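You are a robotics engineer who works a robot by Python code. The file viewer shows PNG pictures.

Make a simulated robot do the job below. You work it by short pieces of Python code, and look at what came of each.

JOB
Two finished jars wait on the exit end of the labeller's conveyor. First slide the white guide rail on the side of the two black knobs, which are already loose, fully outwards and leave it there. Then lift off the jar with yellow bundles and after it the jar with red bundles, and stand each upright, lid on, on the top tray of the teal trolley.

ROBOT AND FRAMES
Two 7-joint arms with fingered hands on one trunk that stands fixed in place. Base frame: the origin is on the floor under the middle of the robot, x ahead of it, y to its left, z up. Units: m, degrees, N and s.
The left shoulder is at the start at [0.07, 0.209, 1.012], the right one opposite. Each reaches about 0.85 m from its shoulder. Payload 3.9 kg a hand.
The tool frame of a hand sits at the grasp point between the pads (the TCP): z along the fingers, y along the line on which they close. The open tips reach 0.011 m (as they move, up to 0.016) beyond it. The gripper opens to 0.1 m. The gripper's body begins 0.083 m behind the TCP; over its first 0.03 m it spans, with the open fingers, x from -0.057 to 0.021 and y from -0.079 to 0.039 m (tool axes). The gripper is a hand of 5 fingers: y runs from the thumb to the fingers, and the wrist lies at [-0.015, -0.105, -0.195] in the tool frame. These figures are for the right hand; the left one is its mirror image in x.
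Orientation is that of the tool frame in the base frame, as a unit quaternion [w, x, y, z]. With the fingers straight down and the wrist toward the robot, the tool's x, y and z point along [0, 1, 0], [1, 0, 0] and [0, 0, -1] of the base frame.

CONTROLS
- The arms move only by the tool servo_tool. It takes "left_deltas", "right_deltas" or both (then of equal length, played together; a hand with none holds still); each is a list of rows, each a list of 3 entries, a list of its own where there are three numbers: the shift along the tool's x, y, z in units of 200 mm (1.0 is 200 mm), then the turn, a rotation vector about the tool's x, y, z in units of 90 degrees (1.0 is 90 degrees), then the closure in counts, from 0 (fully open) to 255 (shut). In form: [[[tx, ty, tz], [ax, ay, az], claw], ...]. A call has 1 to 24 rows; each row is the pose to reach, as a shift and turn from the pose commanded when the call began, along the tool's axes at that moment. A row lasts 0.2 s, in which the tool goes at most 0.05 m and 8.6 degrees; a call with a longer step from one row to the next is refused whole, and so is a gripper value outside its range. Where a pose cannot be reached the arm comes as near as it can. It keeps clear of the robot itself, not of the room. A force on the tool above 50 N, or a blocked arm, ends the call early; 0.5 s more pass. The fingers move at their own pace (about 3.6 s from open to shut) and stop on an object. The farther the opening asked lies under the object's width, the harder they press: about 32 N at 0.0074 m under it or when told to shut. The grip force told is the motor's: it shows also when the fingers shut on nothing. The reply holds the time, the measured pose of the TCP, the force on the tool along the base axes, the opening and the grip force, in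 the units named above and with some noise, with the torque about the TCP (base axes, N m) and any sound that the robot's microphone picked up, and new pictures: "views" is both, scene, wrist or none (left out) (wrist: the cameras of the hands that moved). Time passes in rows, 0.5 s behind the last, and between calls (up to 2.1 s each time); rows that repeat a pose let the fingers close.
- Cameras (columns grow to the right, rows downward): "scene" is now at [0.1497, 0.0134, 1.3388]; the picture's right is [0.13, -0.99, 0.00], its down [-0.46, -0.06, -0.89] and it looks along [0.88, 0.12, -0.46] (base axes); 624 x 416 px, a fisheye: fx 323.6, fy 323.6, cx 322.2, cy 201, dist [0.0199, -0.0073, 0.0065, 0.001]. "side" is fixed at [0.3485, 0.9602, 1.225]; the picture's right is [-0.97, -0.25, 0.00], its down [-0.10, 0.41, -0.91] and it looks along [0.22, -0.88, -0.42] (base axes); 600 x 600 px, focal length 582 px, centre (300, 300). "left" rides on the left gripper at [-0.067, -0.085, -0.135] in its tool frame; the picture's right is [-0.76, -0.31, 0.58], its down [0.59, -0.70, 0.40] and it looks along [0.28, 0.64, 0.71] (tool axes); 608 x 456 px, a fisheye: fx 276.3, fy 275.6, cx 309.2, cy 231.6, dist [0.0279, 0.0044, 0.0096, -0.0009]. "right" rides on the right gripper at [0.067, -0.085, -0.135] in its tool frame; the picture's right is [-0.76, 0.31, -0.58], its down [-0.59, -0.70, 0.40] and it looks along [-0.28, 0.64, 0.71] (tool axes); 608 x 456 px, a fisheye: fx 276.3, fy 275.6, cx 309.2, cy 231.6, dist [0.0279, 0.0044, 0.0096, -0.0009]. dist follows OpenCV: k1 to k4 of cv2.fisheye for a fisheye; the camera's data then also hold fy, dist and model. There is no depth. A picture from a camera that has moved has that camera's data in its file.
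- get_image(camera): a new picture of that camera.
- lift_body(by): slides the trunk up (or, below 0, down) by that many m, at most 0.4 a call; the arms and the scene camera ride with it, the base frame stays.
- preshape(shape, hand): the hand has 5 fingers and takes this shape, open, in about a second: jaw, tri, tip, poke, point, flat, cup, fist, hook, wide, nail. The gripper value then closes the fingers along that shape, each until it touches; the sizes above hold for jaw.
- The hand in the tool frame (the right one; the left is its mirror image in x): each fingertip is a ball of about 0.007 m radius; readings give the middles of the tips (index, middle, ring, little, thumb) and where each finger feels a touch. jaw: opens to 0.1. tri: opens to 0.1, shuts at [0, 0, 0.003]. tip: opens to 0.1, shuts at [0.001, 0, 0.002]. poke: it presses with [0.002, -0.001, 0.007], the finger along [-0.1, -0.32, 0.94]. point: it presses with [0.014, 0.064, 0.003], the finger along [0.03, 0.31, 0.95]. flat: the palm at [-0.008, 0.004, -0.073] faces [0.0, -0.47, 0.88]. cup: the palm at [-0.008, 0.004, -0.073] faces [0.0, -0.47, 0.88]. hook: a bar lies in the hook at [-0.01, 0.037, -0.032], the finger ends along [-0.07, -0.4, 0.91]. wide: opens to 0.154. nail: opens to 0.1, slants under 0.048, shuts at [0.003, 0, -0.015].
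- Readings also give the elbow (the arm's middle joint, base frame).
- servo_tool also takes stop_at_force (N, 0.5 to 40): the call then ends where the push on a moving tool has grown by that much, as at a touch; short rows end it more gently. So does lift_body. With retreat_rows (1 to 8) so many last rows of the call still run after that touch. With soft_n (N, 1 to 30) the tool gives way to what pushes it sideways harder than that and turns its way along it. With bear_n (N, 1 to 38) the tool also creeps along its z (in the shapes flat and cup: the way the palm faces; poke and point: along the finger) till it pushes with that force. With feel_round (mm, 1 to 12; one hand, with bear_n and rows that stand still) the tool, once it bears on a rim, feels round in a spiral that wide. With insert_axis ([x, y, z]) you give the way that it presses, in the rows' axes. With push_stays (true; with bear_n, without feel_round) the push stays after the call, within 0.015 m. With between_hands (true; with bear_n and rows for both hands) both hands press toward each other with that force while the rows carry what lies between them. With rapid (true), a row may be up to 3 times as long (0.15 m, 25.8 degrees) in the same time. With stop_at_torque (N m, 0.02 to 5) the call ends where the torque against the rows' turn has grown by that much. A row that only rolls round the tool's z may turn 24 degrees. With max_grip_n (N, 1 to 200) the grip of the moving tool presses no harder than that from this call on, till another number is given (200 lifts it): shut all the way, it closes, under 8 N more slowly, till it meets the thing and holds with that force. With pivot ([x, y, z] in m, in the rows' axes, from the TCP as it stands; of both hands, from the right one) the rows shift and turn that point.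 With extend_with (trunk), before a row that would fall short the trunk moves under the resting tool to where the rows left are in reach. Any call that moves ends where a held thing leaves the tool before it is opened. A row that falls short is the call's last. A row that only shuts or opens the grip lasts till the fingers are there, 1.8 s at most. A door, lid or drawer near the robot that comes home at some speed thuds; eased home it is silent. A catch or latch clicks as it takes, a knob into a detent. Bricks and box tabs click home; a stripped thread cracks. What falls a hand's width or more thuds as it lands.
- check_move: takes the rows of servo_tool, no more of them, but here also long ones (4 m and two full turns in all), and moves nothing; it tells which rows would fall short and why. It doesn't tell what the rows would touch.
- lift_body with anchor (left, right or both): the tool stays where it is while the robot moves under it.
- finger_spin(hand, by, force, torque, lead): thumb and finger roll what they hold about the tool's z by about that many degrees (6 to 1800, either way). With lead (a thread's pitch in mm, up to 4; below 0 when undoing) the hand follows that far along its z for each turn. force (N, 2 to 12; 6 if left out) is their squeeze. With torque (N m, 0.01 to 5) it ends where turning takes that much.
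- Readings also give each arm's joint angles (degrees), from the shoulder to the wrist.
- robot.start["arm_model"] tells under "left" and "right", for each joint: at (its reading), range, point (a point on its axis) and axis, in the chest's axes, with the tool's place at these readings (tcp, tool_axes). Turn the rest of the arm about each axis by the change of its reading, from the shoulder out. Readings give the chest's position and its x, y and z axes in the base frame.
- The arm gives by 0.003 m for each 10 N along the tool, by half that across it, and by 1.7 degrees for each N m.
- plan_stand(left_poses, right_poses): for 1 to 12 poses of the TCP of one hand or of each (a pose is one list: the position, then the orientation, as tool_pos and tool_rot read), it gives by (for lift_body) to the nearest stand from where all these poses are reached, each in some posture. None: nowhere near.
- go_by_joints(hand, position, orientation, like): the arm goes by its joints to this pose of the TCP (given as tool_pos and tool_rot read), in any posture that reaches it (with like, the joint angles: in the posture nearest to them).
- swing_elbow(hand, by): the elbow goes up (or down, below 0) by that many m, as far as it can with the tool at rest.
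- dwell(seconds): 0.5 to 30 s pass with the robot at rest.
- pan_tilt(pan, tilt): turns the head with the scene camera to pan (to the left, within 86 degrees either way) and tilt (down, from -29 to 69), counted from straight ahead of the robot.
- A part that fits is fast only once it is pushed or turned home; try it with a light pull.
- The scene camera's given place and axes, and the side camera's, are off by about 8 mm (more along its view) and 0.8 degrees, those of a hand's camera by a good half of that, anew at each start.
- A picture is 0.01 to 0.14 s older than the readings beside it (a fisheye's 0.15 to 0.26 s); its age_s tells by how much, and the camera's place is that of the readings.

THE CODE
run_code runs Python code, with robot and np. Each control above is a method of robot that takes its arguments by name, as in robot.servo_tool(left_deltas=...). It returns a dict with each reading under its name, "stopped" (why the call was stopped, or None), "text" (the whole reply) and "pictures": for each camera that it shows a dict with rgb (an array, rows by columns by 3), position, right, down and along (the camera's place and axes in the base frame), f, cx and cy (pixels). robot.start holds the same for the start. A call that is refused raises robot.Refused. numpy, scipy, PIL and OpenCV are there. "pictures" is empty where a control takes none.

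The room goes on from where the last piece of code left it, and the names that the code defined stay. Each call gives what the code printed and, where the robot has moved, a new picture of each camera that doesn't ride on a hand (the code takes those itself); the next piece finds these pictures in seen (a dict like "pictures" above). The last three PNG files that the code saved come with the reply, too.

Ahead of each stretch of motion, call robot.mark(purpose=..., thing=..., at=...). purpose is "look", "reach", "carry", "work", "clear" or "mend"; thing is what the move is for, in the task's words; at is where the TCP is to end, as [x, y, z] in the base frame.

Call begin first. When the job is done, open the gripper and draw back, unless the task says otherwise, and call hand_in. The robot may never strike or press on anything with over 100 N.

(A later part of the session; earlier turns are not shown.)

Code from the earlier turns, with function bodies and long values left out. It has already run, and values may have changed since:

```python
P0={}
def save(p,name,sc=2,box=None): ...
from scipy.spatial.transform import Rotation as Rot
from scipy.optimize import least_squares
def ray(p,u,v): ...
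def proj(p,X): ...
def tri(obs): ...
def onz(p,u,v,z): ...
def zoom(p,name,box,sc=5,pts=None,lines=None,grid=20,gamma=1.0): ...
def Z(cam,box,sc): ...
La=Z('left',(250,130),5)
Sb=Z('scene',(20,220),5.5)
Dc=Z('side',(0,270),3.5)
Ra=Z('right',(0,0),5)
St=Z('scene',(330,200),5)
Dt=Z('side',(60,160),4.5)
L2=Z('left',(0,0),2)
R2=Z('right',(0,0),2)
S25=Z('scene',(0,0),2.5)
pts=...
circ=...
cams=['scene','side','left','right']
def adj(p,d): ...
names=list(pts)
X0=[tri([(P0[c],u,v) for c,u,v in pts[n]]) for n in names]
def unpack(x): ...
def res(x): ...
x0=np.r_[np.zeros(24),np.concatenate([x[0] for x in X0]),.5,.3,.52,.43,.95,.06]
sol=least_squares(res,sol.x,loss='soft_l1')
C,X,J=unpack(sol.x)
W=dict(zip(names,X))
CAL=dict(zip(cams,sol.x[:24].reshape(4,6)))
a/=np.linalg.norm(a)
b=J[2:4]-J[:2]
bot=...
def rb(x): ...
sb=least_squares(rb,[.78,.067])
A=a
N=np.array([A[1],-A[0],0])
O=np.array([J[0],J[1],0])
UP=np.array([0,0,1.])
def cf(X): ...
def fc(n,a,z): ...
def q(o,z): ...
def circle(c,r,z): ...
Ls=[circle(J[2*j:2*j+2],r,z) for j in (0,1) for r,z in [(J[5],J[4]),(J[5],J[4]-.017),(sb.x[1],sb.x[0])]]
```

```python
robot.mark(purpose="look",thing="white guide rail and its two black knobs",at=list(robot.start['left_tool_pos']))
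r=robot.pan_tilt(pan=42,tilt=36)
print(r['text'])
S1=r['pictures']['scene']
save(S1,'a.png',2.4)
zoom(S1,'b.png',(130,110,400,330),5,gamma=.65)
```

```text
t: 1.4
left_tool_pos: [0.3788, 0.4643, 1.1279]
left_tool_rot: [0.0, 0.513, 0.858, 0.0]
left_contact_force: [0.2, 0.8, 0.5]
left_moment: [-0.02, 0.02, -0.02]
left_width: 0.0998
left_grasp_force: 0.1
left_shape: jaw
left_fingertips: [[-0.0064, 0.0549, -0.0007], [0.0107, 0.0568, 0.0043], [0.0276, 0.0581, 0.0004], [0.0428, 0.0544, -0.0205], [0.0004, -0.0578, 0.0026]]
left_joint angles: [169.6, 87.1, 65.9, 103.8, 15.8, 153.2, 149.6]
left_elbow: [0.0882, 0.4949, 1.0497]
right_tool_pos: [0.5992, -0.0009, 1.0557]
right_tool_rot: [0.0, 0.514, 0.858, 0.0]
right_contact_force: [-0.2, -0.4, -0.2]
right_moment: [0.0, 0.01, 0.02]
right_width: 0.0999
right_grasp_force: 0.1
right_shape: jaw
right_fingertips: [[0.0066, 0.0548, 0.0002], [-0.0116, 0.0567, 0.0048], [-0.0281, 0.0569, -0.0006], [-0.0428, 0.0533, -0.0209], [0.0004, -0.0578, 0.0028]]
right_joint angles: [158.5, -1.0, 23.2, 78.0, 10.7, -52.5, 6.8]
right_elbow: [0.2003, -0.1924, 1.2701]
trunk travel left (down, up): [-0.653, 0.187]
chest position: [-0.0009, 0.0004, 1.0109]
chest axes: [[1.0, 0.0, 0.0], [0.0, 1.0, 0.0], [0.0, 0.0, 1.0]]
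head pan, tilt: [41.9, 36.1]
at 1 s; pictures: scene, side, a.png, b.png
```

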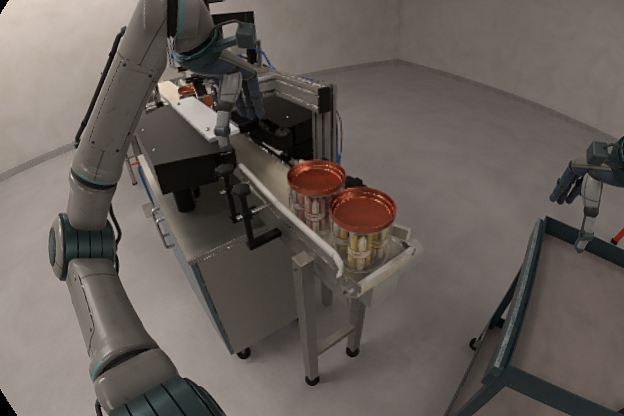

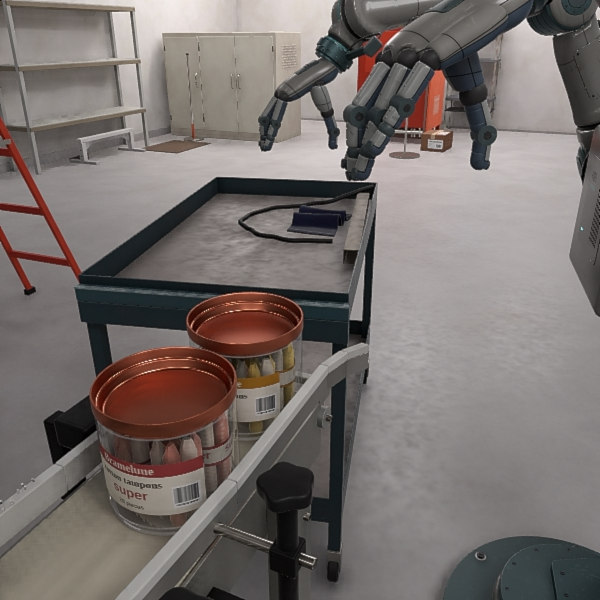

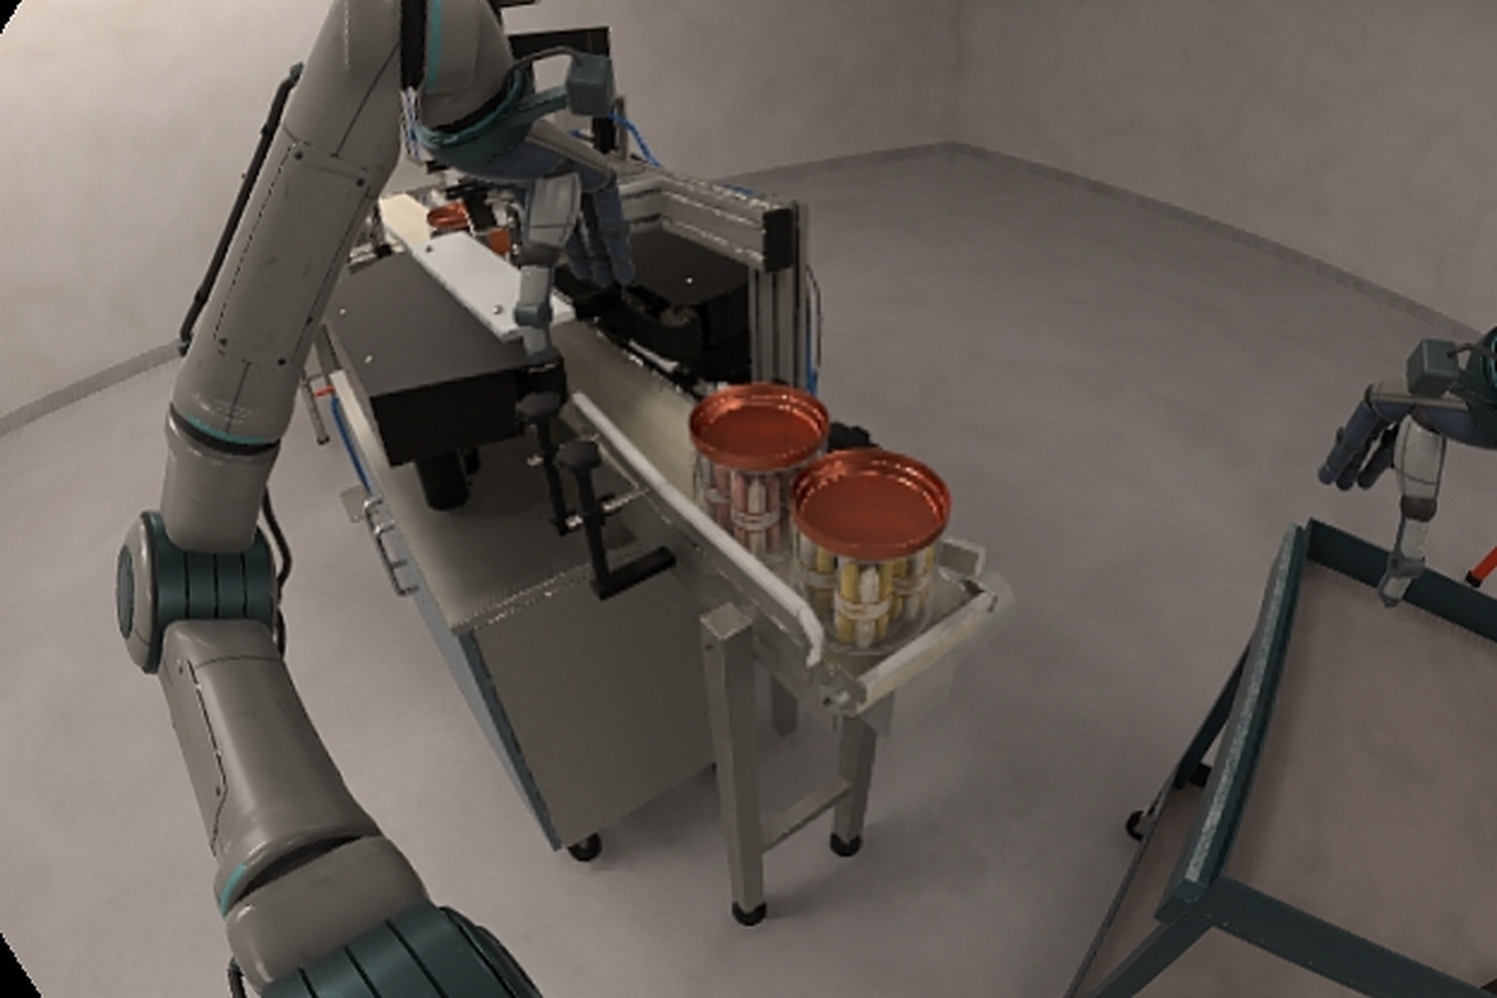

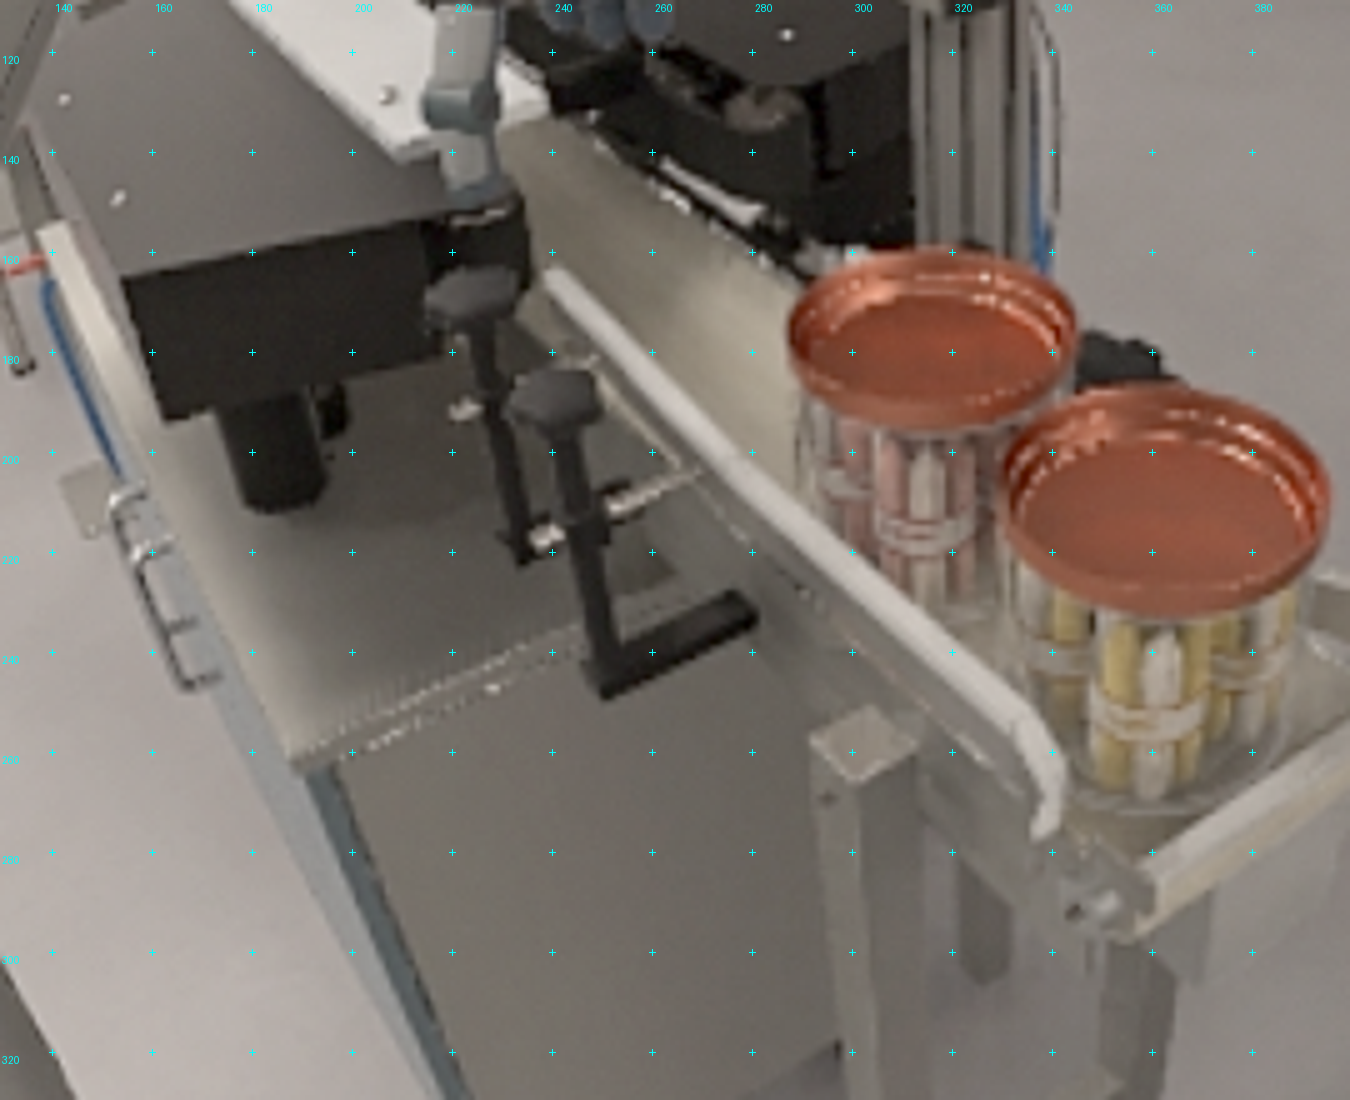

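```python
def axes(p): return np.c_[p['right'],p['down'],p['along']]
CALc={c:np.r_[axes(P0[c]).T@CAL[c][:3],axes(P0[c]).T@CAL[c][3:]] for c in cams}
def cal(p,c): M=axes(p);return adj(p,np.r_[M@CALc[c][:3],M@CALc[c][3:]])
S1c=cal(S1,'scene');Sz=Z('s',(130,110),5)
for nm,xy,z in [('knob1',(555,390),.91),('knob2',(470,287),.91),('start',(553,273),.856),('rod2rail',(597,360),.831),('rod1rail',(697,473),.831),('j2',(1020,718),.856),('box',(125,280),.87),('box2',(425,218),.87)]:
    print(nm,cf(onz(S1c,*Sz(*xy)[1:],z)))
print(q(La(100,587),.856),q(La(215,632),.831),q(La(470,655),.831),q(Dc(900,745),.908),q(Dc(1098,715),.908),q(Dc(950,980),.831),q(Dc(1048,1010),.831))
AM=robot.start['arm_model']
CH=np.array(r['chest position'])
def fk(h,qd,full=False):
    m=AM[h];R=np.eye(3);t=np.zeros(3);P=[]
    for i in range(7):
        p=np.array(m['point'][i]);ax=np.array(m['axis'][i]);ax/=np.linalg.norm(ax)
        P.append(R@p+t+CH)
        Ri=Rot.from_rotvec(ax*np.radians(qd[i]-m['at'][i])).as_matrix()
        t=R@(p-Ri@p)+t;R=R@Ri
    out=(R@np.array(m['tcp'])+t+CH,R@np.array(m['tool_axes']).T)
    return out+(np.array(P),) if full else out
def ik(h,p,R,q0,w=1e-4):
    rg=np.array(AM[h]['range'])
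    def f(x):
        a,b=fk(h,x);return np.r_[(a-p)*5,Rot.from_matrix(b@R.T).as_rotvec(),w*(x-q0)]
    s=least_squares(f,np.clip(q0,rg[:,0]+.01,rg[:,1]-.01),bounds=(rg[:,0],rg[:,1]))
    return s.x,np.linalg.norm(s.fun[:6])
def q2R(qq): return Rot.from_quat([qq[1],qq[2],qq[3],qq[0]]).as_matrix()
def R2q(R): x=Rot.from_matrix(R).as_quat();return [float(x[3]),float(x[0]),float(x[1]),float(x[2])]
def rot(ax,deg): return Rot.from_rotvec(np.asarray(ax)*np.radians(deg)).as_matrix()
Rdown=np.c_[A,N,-UP]
last=r
qL=np.array(r['left_joint angles'])
for aa in (.29,):
  for tn in (0,10,20):
    for ta in (0,10,-10):
      Rg=rot(N,tn)@rot(A,ta)@Rdown;p=fc(-.095,aa,.842)
      x,e=ik('left',p,Rg,qL);print(aa,tn,ta,Rg[:,2],np.round(x),round(e,4),fk('left',x,True)[2][3])
def Rside(yaw,pitch):
    z=np.array([np.cos(np.radians(yaw)),np.sin(np.radians(yaw)),0]);y=np.cross(UP,z)
    z=rot(y,pitch)@z;return np.c_[np.cross(y,z),y,z]
x=ik('left',fc(-.14,.29,.842),rot(N,10)@Rdown,qL)[0]
for nm,p,yaw in [('Y',fc(0,0,.875),20),('T1',[.68,-.3,.805],-55),('R',fc(0,.159,.875),25),('T2',[.68,-.14,.805],-45)]:
    x,e=ik('left',np.array(p),Rside(yaw,20),x);print(nm,np.round(x),round(e,4),fk('left',x,True)[2][3])
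```

```text
knob1 [-0.1669  0.2282  0.91  ]
knob2 [-0.1596  0.3457  0.91  ]
start [-0.0825  0.421   0.856 ]
rod2rail [-0.0905  0.3552  0.831 ]
rod1rail [-0.0997  0.2268  0.831 ]
j2 [-0.0972 -0.0254  0.856 ]
box [-0.3092  0.5804  0.87  ]
box2 [-0.1247  0.5163  0.87  ]
[-0.0809  0.4164  0.856 ] [-0.0922  0.3635  0.831 ] [-0.098   0.2322  0.831 ] [-0.1453  0.2398  0.908 ] [-0.1818  0.2128  0.908 ] [-0.1518  0.2322  0.831 ] [-0.177   0.2305  0.831 ]
0.29 0 0 [ 0.  0. -1.] [104.  76.  75.  41.  99.  78. 107.] 0.0002 [0.1646 0.4821 1.0264]
0.29 0 10 [-0.171   0.03   -0.9848] [ 95.  65.  93.  25.  77.  93. 101.] 0.0004 [0.218  0.4571 1.0256]
0.29 0 -10 [ 0.171  -0.03   -0.9848] [115.  83.  60.  50. 114.  67. 106.] 0.0003 [0.1289 0.4923 1.023 ]
0.29 10 0 [ 0.03    0.171  -0.9848] [122.  83.  57.  58.  92.  66. 118.] 0.0002 [0.1272 0.4923 1.0285]
0.29 10 10 [-0.1415  0.1984 -0.9698] [111.  76.  69.  50.  82.  77. 118.] 0.0002 [0.163  0.482  1.0353]
0.29 10 -10 [ 0.2006  0.1385 -0.9698] [143.  90.  38.  63. 101.  58. 113.] 0.0003 [0.0986 0.4972 1.0112]
0.29 20 0 [ 0.0591  0.3369 -0.9397] [140.  89.  42.  70.  78.  60. 127.] 0.0002 [0.1021 0.4968 1.0161]
0.29 20 10 [-0.1129  0.3617 -0.9254] [124.  82.  56.  65.  72.  69. 129.] 0.0002 [0.1339 0.4905 1.0341]
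0.29 20 -10 [ 0.2292  0.3018 -0.9254] [170. 104.  27.  74.  69.  62. 118.] 0.0003 [0.0854 0.4921 0.9514]
Y [170. 147.  -3. 130. 164. -90. 172.] 0.3436 [0.0561 0.3646 0.7669]
T1 [170. 147. -38. 129. 151. -26. 141.] 1.7805 [0.0483 0.3506 0.759 ]
R [170. 140.  11. 114. 164. -73. 172.] 0.3802 [0.0599 0.3974 0.791 ]
T2 [170. 147. -31. 128. 155. -31. 144.] 1.2648 [0.0509 0.3535 0.7604]
at 1 s; pictures: none, as the robot has not moved
```

```python
rng=np.random.default_rng(0)
def allik(h,p,R,n=25):
    rg=np.array(AM[h]['range']);out=[]
    for _ in range(n):
        x,e=ik(h,np.array(p),R,rng.uniform(rg[:,0],rg[:,1]),1e-5)
        if e<2e-3: out.append(x)
    return sorted(out,key=lambda x:(x[5]>0,fk(h,x,True)[2][3][2]))
for nm,p,R in [('rail',fc(-.14,.29,.842),rot(N,10)@Rdown),('Y',fc(0,0,.875),Rside(20,20)),('R',fc(0,.159,.875),Rside(25,20)),('T1',[.68,-.3,.805],Rside(-55,20)),('T2',[.68,-.14,.805],Rside(-45,20))]:
    print(nm)
    for x in allik('left',p,R): print('  ',np.round(x),fk('left',x,True)[2][3])
```

```text
rail
   [ -66.   87. -108.   66.  -57.  -71.  -24.] [0.0855 0.4983 1.0083]
   [ 79.  93. 105.  66. -55. -69. -25.] [0.0848 0.4983 1.0157]
   [ 45.  94. 135.  66. -52. -67. -26.] [0.0845 0.498  1.0252]
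   [ 31.  95. 147.  66. -50. -65. -28.] [0.0846 0.4975 1.0334]
   [170.  63. -26.  66.  -8. -49. -52.] [0.1161 0.472  1.123 ]
   [126.  28. -61.  66. 100. -73. -86.] [0.2725 0.3692 1.141 ]
   [-46. 147. 126.  66.  84. -64. -87.] [0.2451 0.3861 1.1579]
   [  31.   52. -147.   66.    9.  112.   91.] [0.1739 0.4475 0.8841]
   [  66.   28. -117.   66.  -58.  125.   54.] [0.2961 0.3658 0.9225]
   [170.  98.  26.  66.  71.  78. 115.] [0.0908 0.4963 0.98  ]
   [170.  98.  26.  66.  71.  78. 115.] [0.0908 0.4963 0.98  ]
   [145.  94.  44.  66.  79.  73. 116.] [0.0866 0.498  0.9989]
   [ 98.  93.  87.  66.  85.  70. 117.] [0.085  0.4983 1.0116]
   [ 86.  93.  98.  66.  86.  70. 117.] [0.0848 0.4983 1.0141]
   [ 97.  21. -88.  66. -92. 103.  45.] [0.3258 0.3399 1.0405]
   [ 110.   23.  -75.   66. -104.   89.   47.] [0.3101 0.3472 1.0929]
   [ 133.   32.  -55.   66. -130.   65.   57.] [0.2486 0.3837 1.1564]
   [ -46.  147.  126.   66. -131.   64.   58.] [0.2449 0.3861 1.1581]
   [ -39.  143.  132.   66. -142.   58.   64.] [0.2205 0.4016 1.1656]
Y
   [  52.   63.  118.  120. -124. -144. -131.] [0.1992 0.4532 0.9251]
   [  67.   65.  101.  120. -118. -144. -125.] [0.207  0.4582 0.9578]
   [ 141.   23.   12.  120.  -94.  -99. -105.] [0.2606 0.3178 1.199 ]
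   [ 142.  -21.   -8.  120.  -88.  -55. -104.] [0.2587 0.112  1.2072]
   [ 63.  65. 105. 120. -54. 144. -60.] [0.2051 0.4575 0.9503]
   [ 80.  66.  87. 120. -46. 143. -53.] [0.2128 0.4591 0.983 ]
   [ 90.  65.  76. 120. -40. 141. -48.] [0.2174 0.4578 1.003 ]
   [ 98.  64.  67. 120. -35. 139. -43.] [0.2215 0.4553 1.0205]
   [105.  62.  59. 120. -31. 137. -39.] [0.225  0.4519 1.0361]
   [113.  59.  50. 120. -24. 134. -32.] [0.2304 0.4447 1.0598]
   [ -53.  130. -147.  120.   -8.  125.  -16.] [0.2418 0.4191 1.1108]
   [132.  43.  26. 120.   1. 119.  -8.] [0.2479 0.3979 1.1385]
   [142. -23.  -9. 120.  65.  52.  48.] [0.2573 0.1009 1.2026]
   [142. -23.  -9. 120.  65.  52.  48.] [0.2573 0.1009 1.2026]
   [142. -23.  -9. 120.  65.  52.  48.] [0.2573 0.1009 1.2026]
R
   [  30.  -13. -147.  105.  138.  -60.  118.] [0.2323 0.1576 0.7772]
   [  30.  -13. -147.  105.  138.  -60.  118.] [0.2323 0.1576 0.7772]
   [  57.   75.  114.  105. -138. -110. -151.] [0.1599 0.4805 0.9663]
   [ 139.   16.  -12.  105. -107.  -66. -114.] [0.2719 0.2967 1.1982]
   [ 78.  76.  90. 105. -25. 109. -37.] [0.1644 0.4819 0.9907]
   [ 84.  76.  83. 105. -23. 109. -35.] [0.1658 0.4818 0.9975]
   [123.  69.  38. 105. -11. 104. -23.] [0.1811 0.4726 1.0551]
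   [ -53.  112. -147.  105.   -9.  103.  -20.] [0.1843 0.4692 1.0653]
   [139.  53.  12. 105.   6.  94.  -4.] [0.2089 0.435  1.1263]
   [129. -10. -30. 105.  56.  40.  54.] [0.3083 0.1748 1.1706]
   [141.  32.  -3. 105.  25.  79.  16.] [0.2457 0.3623 1.1819]
   [140.  25.  -7. 105.  30.  74.  22.] [0.2567 0.3361 1.1913]
   [136.   7. -18. 105.  45.  57.  39.] [0.2872 0.2515 1.1967]
   [139.  17. -12. 105.  37.  66.  30.] [0.2714 0.298  1.1982]
   [139.  16. -13. 105.  38.  65.  31.] [0.2733 0.2928 1.1985]
T1
   [  79.  -23.   71.   40. -155.  -53. -170.] [0.3171 0.0709 0.9538]
   [ 60. -23. 109.  40. -35.  52. -39.] [0.2946 0.0707 0.8929]
   [ 60. -23. 109.  40. -35.  52. -39.] [0.2946 0.0708 0.893 ]
   [ 60. -23. 109.  40. -34.  52. -39.] [0.2947 0.0708 0.8932]
   [ 63. -22. 105.  40. -31.  52. -36.] [0.2994 0.0731 0.8997]
   [ 73. -22.  83.  40. -13.  54. -25.] [0.3143 0.0753 0.9343]
   [ 79. -23.  71.  40.  -3.  53. -18.] [0.3173 0.0709 0.9542]
   [ 79. -23.  71.  40.  -3.  53. -18.] [0.3173 0.0707 0.9547]
   [ 79. -23.  71.  40.  -3.  53. -18.] [0.3173 0.0707 0.9547]
   [ 79. -23.  71.  40.  -3.  53. -18.] [0.3173 0.0707 0.9547]
T2
   [ 26. -16. 147.  79. 153. -54. 134.] [0.2091 0.1145 0.7756]
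   [ 26. -16. 147.  79. 153. -54. 134.] [0.2091 0.1145 0.7756]
   [ 30. -10. 141.  79. 158. -58. 141.] [0.2274 0.1382 0.7789]
   [ 34.  -6. 135.  79. 163. -62. 148.] [0.2444 0.158  0.786 ]
   [ 34.  -5. 134.  79. 164. -62. 149.] [0.2472 0.1611 0.7876]
   [ 100.   -1.   52.   79. -141.  -71. -141.] [0.3556 0.1782 1.0405]
   [ 105.   -6.   45.   79. -137.  -69. -136.] [0.349  0.1567 1.0639]
   [ 116.  -22.   27.   79. -128.  -59. -122.] [0.3164 0.0903 1.1038]
   [ 117.  -23.   26.   79. -127.  -58. -120.] [0.313  0.0846 1.1055]
   [ 117.  -23.   26.   79. -127.  -58. -120.] [0.3129 0.0846 1.1055]
   [ 70.   9.  89.  79. -26.  76. -32.] [0.3411 0.2257 0.9127]
   [ 77.   9.  81.  79. -21.  76. -27.] [0.3493 0.2232 0.939 ]
   [ 82.   7.  74.  79. -17.  76. -21.] [0.3546 0.2179 0.9628]
   [96.  1. 56. 79. -4. 73. -5.] [0.3576 0.1884 1.0267]
   [97.  0. 55. 79. -3. 72. -4.] [0.3571 0.1856 1.0308]
   [106.  -7.  43.  79.   7.  68.   8.] [0.3472 0.152  1.0683]
   [111. -13.  36.  79.  13.  64.  17.] [0.3353 0.1251 1.088 ]
   [115. -20.  29.  79.  19.  60.  25.] [0.3216 0.0992 1.1008]
at 1 s; pictures: none, as the robot has not moved
```

```python
from scipy.spatial.transform import Slerp
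from math import comb
def pose(r,h='left'): return np.array(r[h+'_tool_pos']),q2R(r[h+'_tool_rot'])
def rows(p0,R0,wps):
    return [[[float(v) for v in R0.T@(p-p0)/.2],[float(v) for v in Rot.from_matrix(R0.T@R).as_rotvec()/(np.pi/2)],int(round(g))] for p,R,g in wps]
def bez(ctrl,t):
    n=len(ctrl)-1;return sum(comb(n,i)*(1-t)**(n-i)*t**i*np.array(c,float) for i,c in enumerate(ctrl))
def path(ctrl,R0,R1,g0,g1,n,rend=1.0,ease=.7):
    sl=Slerp([0,1],Rot.from_matrix([R0,R1]));out=[]
    for i in range(1,n+1):
        u=i/n;t=(1-ease)*u+ease*(3*u*u-2*u**3)
        out.append((bez(ctrl,t),sl(min(1,t/rend)).as_matrix(),g0+(g1-g0)*min(1,u*1.4)))
    return out
def show(r,h='left'):
    p,R=pose(r,h)
    print('t',r['t'],'stop',r['stopped'],'| pos',p,'cf',cf(p),'z',R[:,2],'y',R[:,1])
    print('\n'.join(l for l in r['text'].split('\n') if not l.startswith(('right_','chest axes','head','trunk','t:'))))
def go(wps,base=None,**k):
    global last,cmd
    p0,R0=base or cmd
    last=robot.servo_tool(left_deltas=rows(p0,R0,wps),**k)
    cmd=wps[-1][:2] if not last['stopped'] else pose(last)
    show(last);return last
cmd=pose(last)
Rr=rot(UP,-2)@rot(N,5)@Rdown
pg=fc(-.089,.30,.842);pre=pg+[0,0,.06]
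wp=path([cmd[0],pg+[-.01,-.02,.22],pre],cmd[1],Rr,0,150,14,.9)
ck=robot.check_move(left_deltas=rows(*cmd,wp+[(pg,Rr,150),(pg-.05*N,Rr,150)]));print(ck['text'])
```

```text
every row is in reach
left fingertips at the last pose, as now bent (base frame): [[0.534, 0.668, 0.841], [0.54, 0.684, 0.839], [0.544, 0.7, 0.844], [0.543, 0.714, 0.867], [0.425, 0.698, 0.839]]
at 1 s; pictures: scene, side
```

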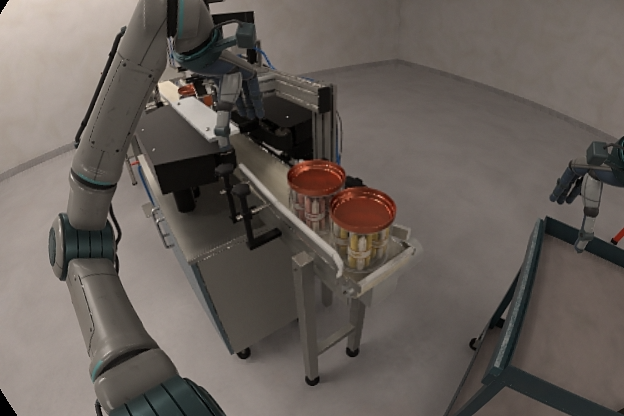

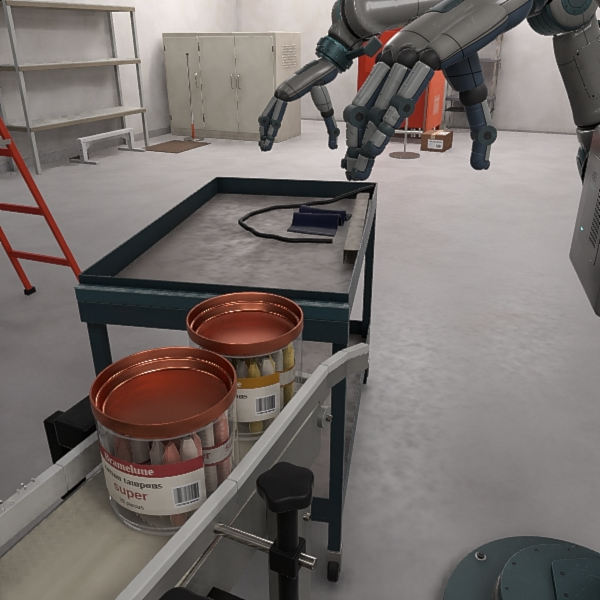

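```python
robot.mark(purpose="reach",thing="white guide rail",at=[float(v) for v in pg])
r=go(wp,views='both')
Pa={c:cal(p,c) for c,p in r['pictures'].items()}
railL=[np.array([fc(-.095,-.0235,.856),fc(-.095,.09,.856),fc(-.095,.197,.856),fc(-.0885,.31,.856),fc(-.082,.42,.856)])]
zoom(Pa['left'],'a.png',(0,0,608,456),2.3,lines=railL+Ls,pts=[pg,fc(-.165,.23,.91),fc(-.16,.35,.91)],grid=0,gamma=.75)
zoom(Pa['scene'],'b.png',(160,60,380,260),5,lines=railL,gamma=.7)
```

```text
t 4.7 stop None | pos [0.5306 0.6762 0.9028] cf [-0.0896  0.2995  0.9028] z [ 0.0187  0.0847 -0.9962] y [ 0.9789 -0.2043  0.001 ]
left_tool_pos: [0.5306, 0.6762, 0.9028]
left_tool_rot: [-0.027, 0.775, 0.63, 0.034]
left_contact_force: [0.4, 0.5, 0.2]
left_moment: [-0.01, 0.0, 0.0]
left_width: 0.0408
left_grasp_force: 0.1
left_shape: jaw
left_fingertips: [[-0.0065, 0.0278, 0.004], [0.0115, 0.0287, 0.0033], [0.027, 0.0284, -0.0004], [0.0427, 0.0297, -0.0116], [0.0002, -0.0281, 0.0034]]
left_joint angles: [115.5, 72.9, 69.5, 38.2, 92.5, 83.2, 104.0]
left_elbow: [0.1744, 0.4761, 1.0523]
left joints allow a turn about the tool's z of: [0.0, -40.0]
chest position: [-0.0002, -0.0, 1.0114]
at 5 s; pictures: scene, side, a.png, b.png
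```

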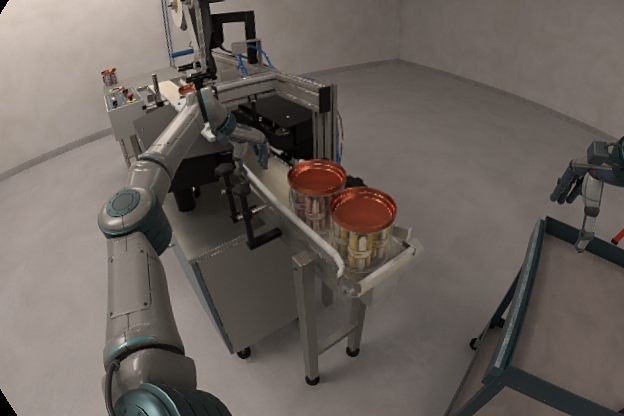

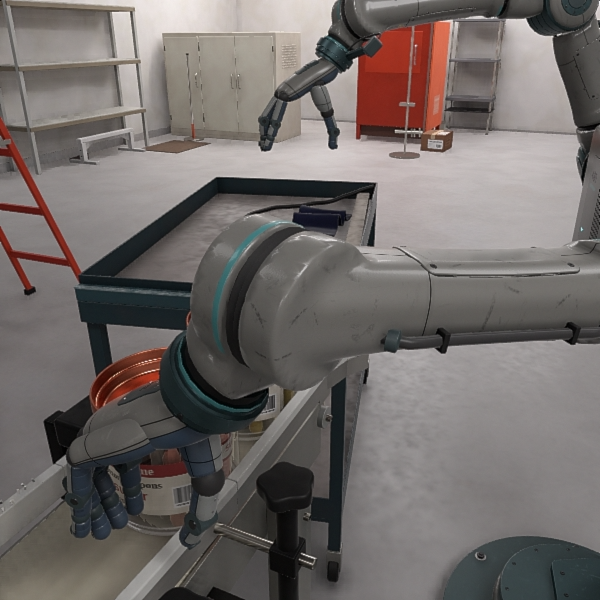

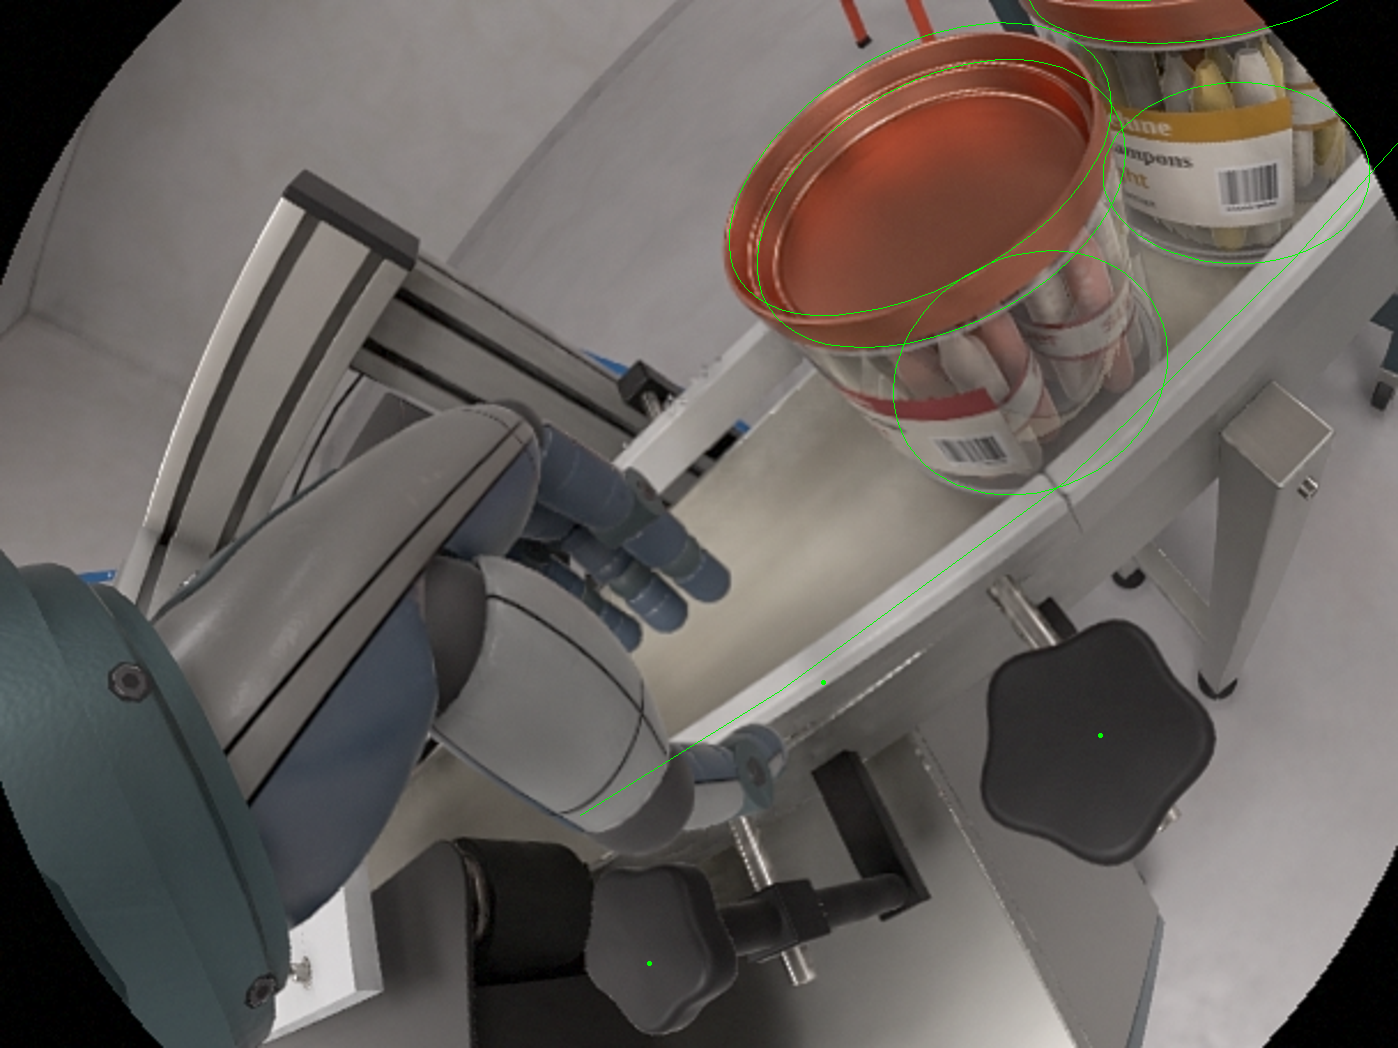

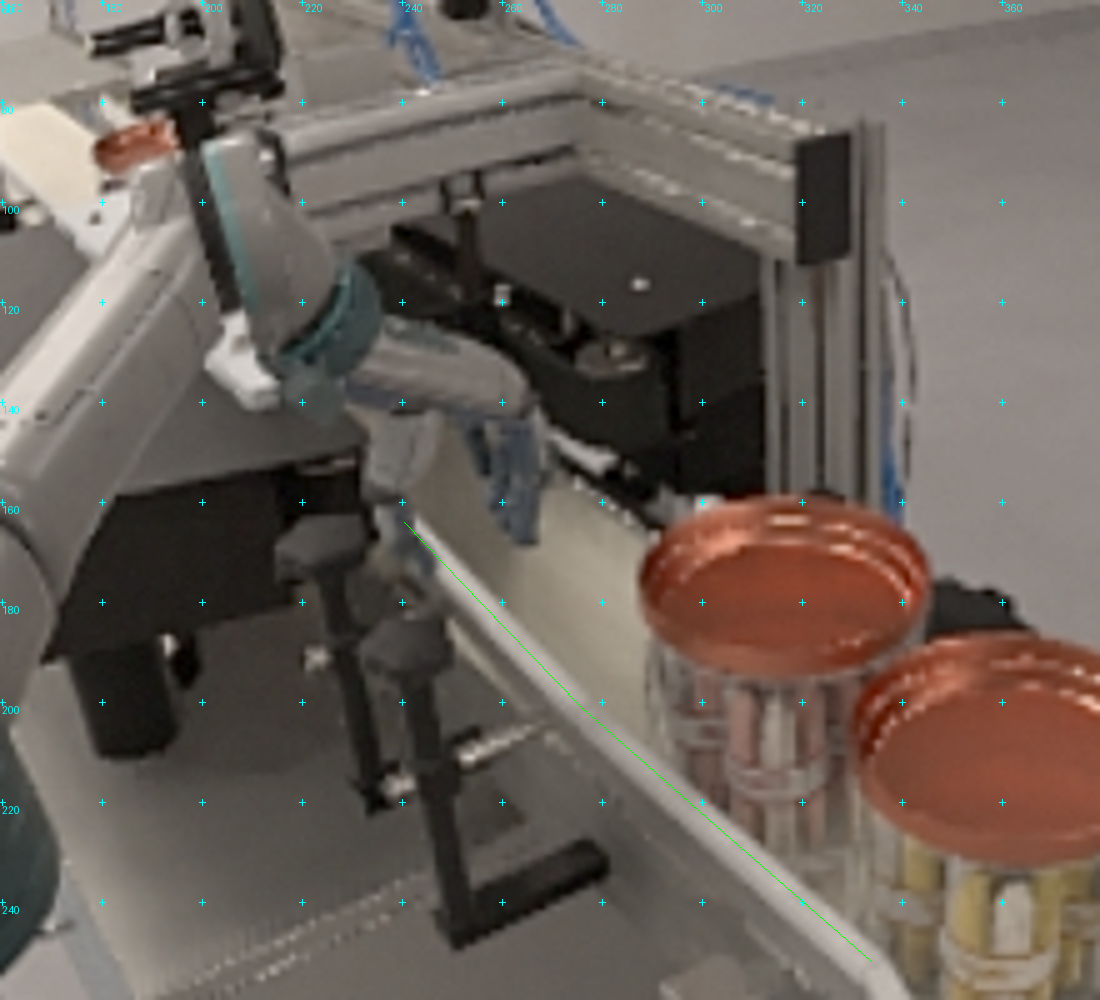

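```python
Z1=Z('l',(0,0),2.3)
for nm,xy,z in [('k2 edge',(712,945),.908),('k2 edge',(672,872),.908),('k2 far',(585,960),.908),('k1',(983,790),.906),('k1',(995,665),.906),('k1 far',(1215,735),.906),('rail',(790,672),.856),('rail',(900,598),.856),('rail',(1045,483),.856),('blk2',(778,885),.84),('rod2',(742,818),.831)]:
    print(nm,cf(onz(Pa['left'],*Z1(*xy)[1:],z)))
```

```text
k2 edge [-0.1616  0.3297  0.908 ]
k2 edge [-0.14   0.334  0.908]
k2 far [-0.1515  0.3772  0.908 ]
k1 [-0.16    0.2549  0.906 ]
k1 [-0.1403  0.2394  0.906 ]
k1 far [-0.1773  0.2133  0.906 ]
rail [-0.085   0.3031  0.856 ]
rail [-0.0887  0.2582  0.856 ]
rail [-0.0909  0.2014  0.856 ]
blk2 [-0.1424  0.3504  0.84  ]
rod2 [-0.1106  0.3598  0.831 ]
at 5 s; pictures: none, as the robot has not moved
```

```python
pg=fc(-.087,.298,.842)
wp=path([cmd[0],pg],cmd[1],Rr,150,150,5)+[(pg,Rr,255)]
r=go(wp,views='both',max_grip_n=20)
Pb={c:cal(p,c) for c,p in r['pictures'].items()}
zoom(Pb['left'],'a.png',(0,0,608,456),2.3,grid=0,gamma=.75)
```

```text
t 9.4 stop None | pos [0.5326 0.6747 0.8413] cf [-0.0874  0.2984  0.8413] z [ 0.0089  0.0843 -0.9964] y [ 0.9778 -0.2094 -0.0089]
left_tool_pos: [0.5326, 0.6747, 0.8413]
left_tool_rot: [-0.03, 0.777, 0.628, 0.03]
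left_contact_force: [-0.8, -0.2, -3.6]
left_moment: [-0.03, 0.18, -0.2]
left_width: 0.0105
left_grasp_force: 19.6
left_shape: jaw
left_fingertips: [[-0.0058, 0.0139, 0.0035], [0.0106, 0.0128, 0.0033], [0.028, 0.0153, 0.0004], [0.0425, 0.0167, -0.0115], [-0.0002, -0.0048, 0.0021]]
left_touch: [[-0.006, 0.0114, -0.0029], [0.0105, 0.011, -0.0025], [0.0279, 0.0121, -0.0015], [0.0427, 0.011, -0.0107], [0.0005, -0.0005, 0.0017]]
left_joint angles: [107.5, 75.4, 69.4, 42.1, 100.2, 74.6, 105.3]
left_elbow: [0.1674, 0.4785, 1.0337]
left joints allow a turn about the tool's z of: [10.0, -30.0]
chest position: [0.001, 0.0006, 1.0101]
at 9 s; pictures: scene, side, a.png
```

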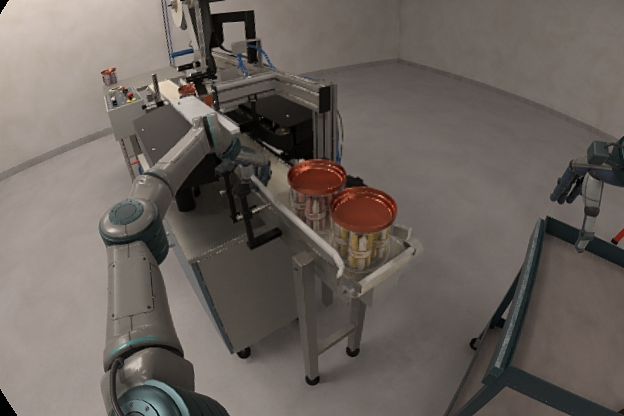

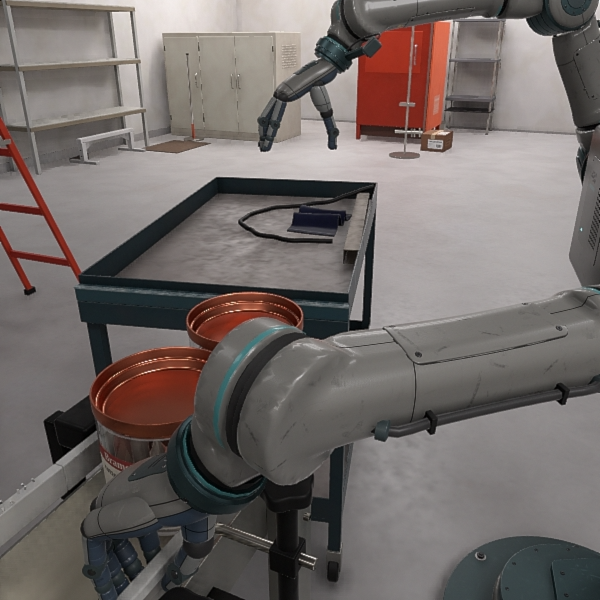

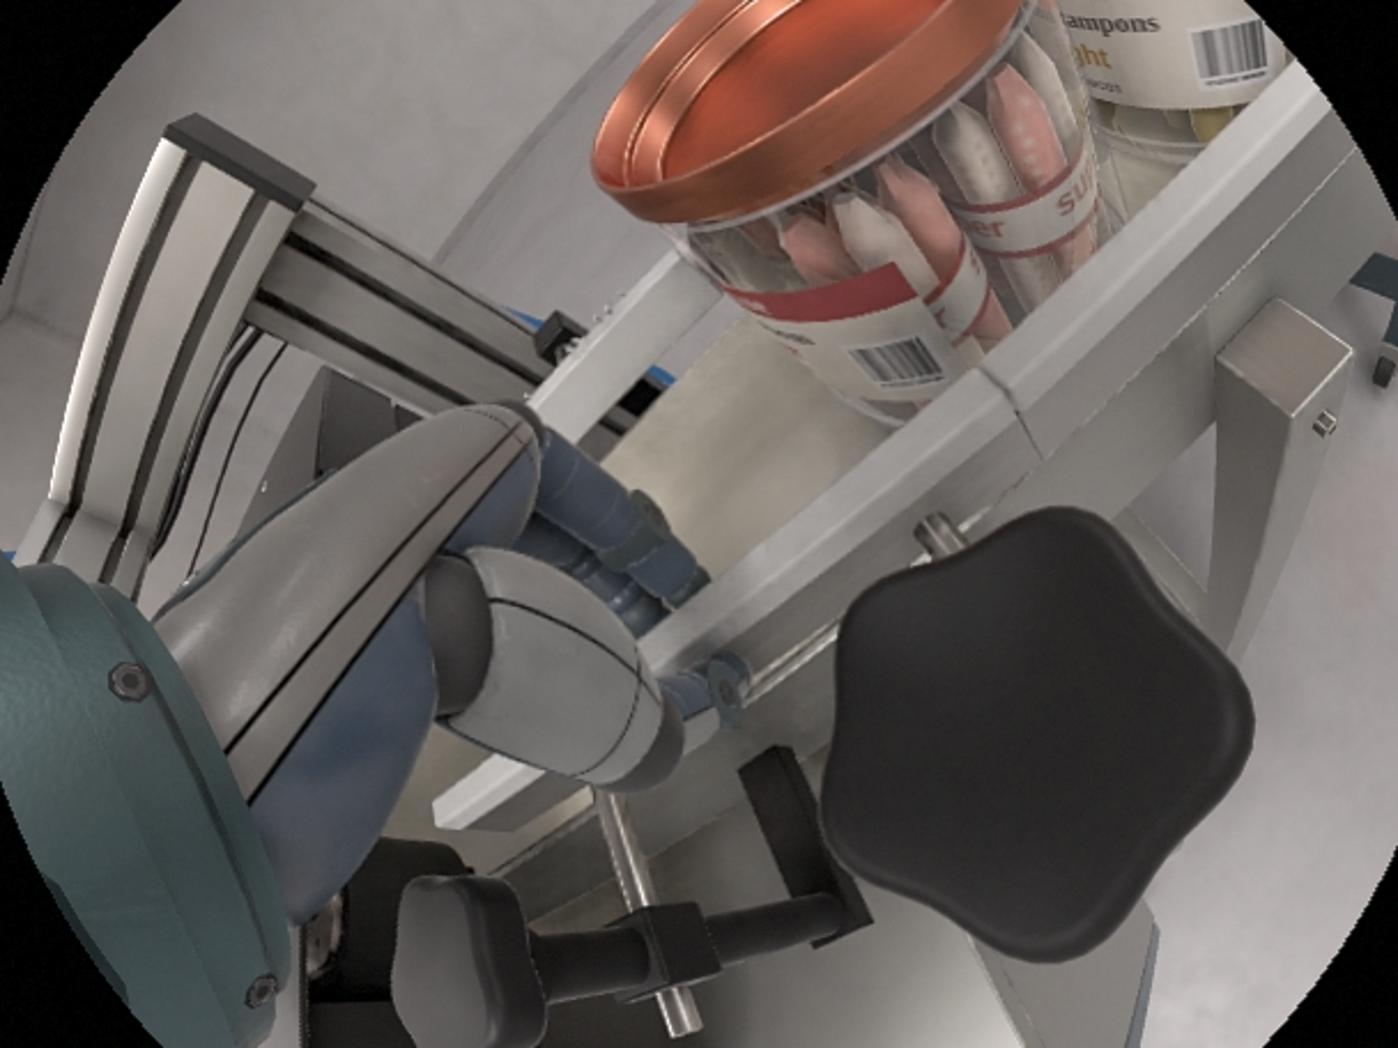

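```python
robot.mark(purpose="work",thing="white guide rail",at=[float(v) for v in pg-.05*N])
wp=[(pg-N*.004*i,Rr,255) for i in range(1,17)]
r=go(wp,views='both',stop_at_force=15)
Pc={c:cal(p,c) for c,p in r['pictures'].items()}
zoom(Pc['left'],'a.png',(0,0,608,456),2.3,grid=0,gamma=.75)
zoom(Pc['side'],'b.png',(80,380,400,600),4,gamma=.7)
zoom(Pc['scene'],'c.png',(180,110,420,310),5,gamma=.7)
```

```text
t 12.0 stop stopped in row 10 (left hand): the force on the tool changed by as much as was asked; the commanded pose now lies on the row's line, as far along as the tool got | pos [0.5042 0.6767 0.8409] cf [-0.1157  0.2954  0.8409] z [ 0.0055  0.0861 -0.9963] y [ 0.9744 -0.2244 -0.014 ]
left_tool_pos: [0.5042, 0.6767, 0.8409]
left_tool_rot: [-0.032, 0.782, 0.622, 0.029]
left_contact_force: [5.8, 0.3, -2.7]
left_moment: [0.07, 0.23, -0.35]
left_width: 0.0102
left_grasp_force: 20.5
left_shape: jaw
left_fingertips: [[-0.005, 0.0162, 0.0028], [0.0109, 0.0143, 0.0041], [0.0281, 0.0181, 0.0009], [0.0425, 0.0167, -0.0115], [-0.0001, -0.0031, 0.0007]]
left_touch: [[-0.0048, 0.0127, -0.0041], [0.0111, 0.0131, -0.0017], [0.0282, 0.0148, -0.0013], [0.043, 0.0143, -0.0105], [0.0, 0.0023, -0.0001]]
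left_joint angles: [111.5, 82.1, 69.0, 49.9, 95.4, 75.8, 106.0]
left_elbow: [0.1351, 0.4901, 1.0257]
left joints allow a turn about the tool's z of: [10.0, -30.0]
chest position: [0.0007, 0.0015, 1.0106]
stopped in row 10 (left hand): the force on the tool changed by as much as was asked; the commanded pose now lies on the row's line, as far along as the tool got
Traceback (most recent call last):
  File "code13", line 7, in <module>
    zoom(Pc['side'],'b.png',(80,380,400,600),4,gamma=.7)
         ~~^^^^^^^^
KeyError: 'side'
at 12 s; pictures: scene, side, a.png
```

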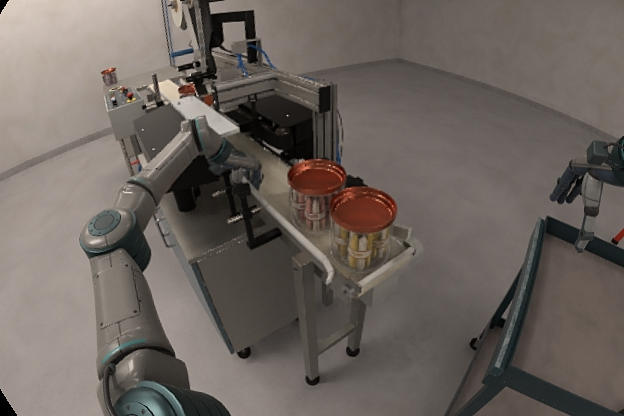

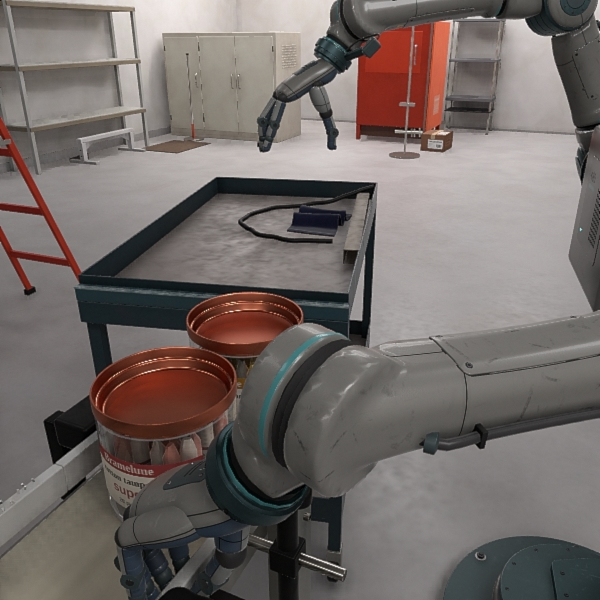

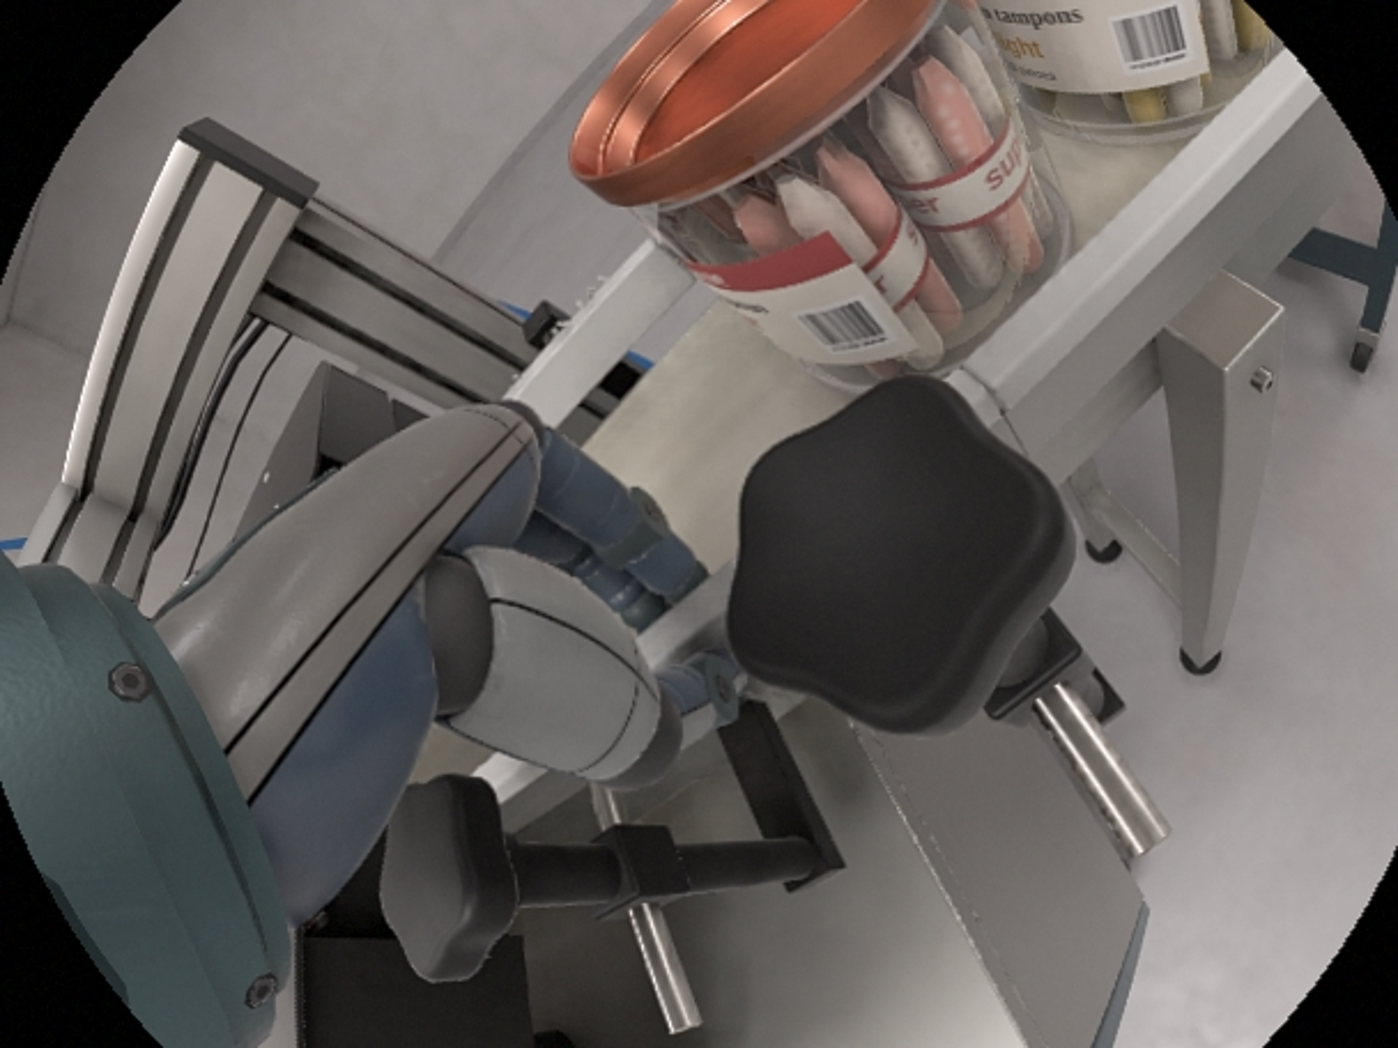

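```python
def pic(c): return cal(robot.get_image(camera=c)['pictures'][c],c)
Pc['side']=pic('side')
zoom(Pc['side'],'b.png',(180,480,380,600),7,gamma=.7,pts=[W['rod1end']-N*d for d in (0,.01,.02,.025,.03)])
zoom(C['side'],'a.png',(180,480,380,600),7,gamma=.7,pts=[W['rod1end']-N*d for d in (0,.01,.02,.025,.03)])
zoom(Pc['scene'],'c.png',(180,110,420,310),5,gamma=.7)
```

```text
at 12 s; pictures: b.png, a.png, c.png
```

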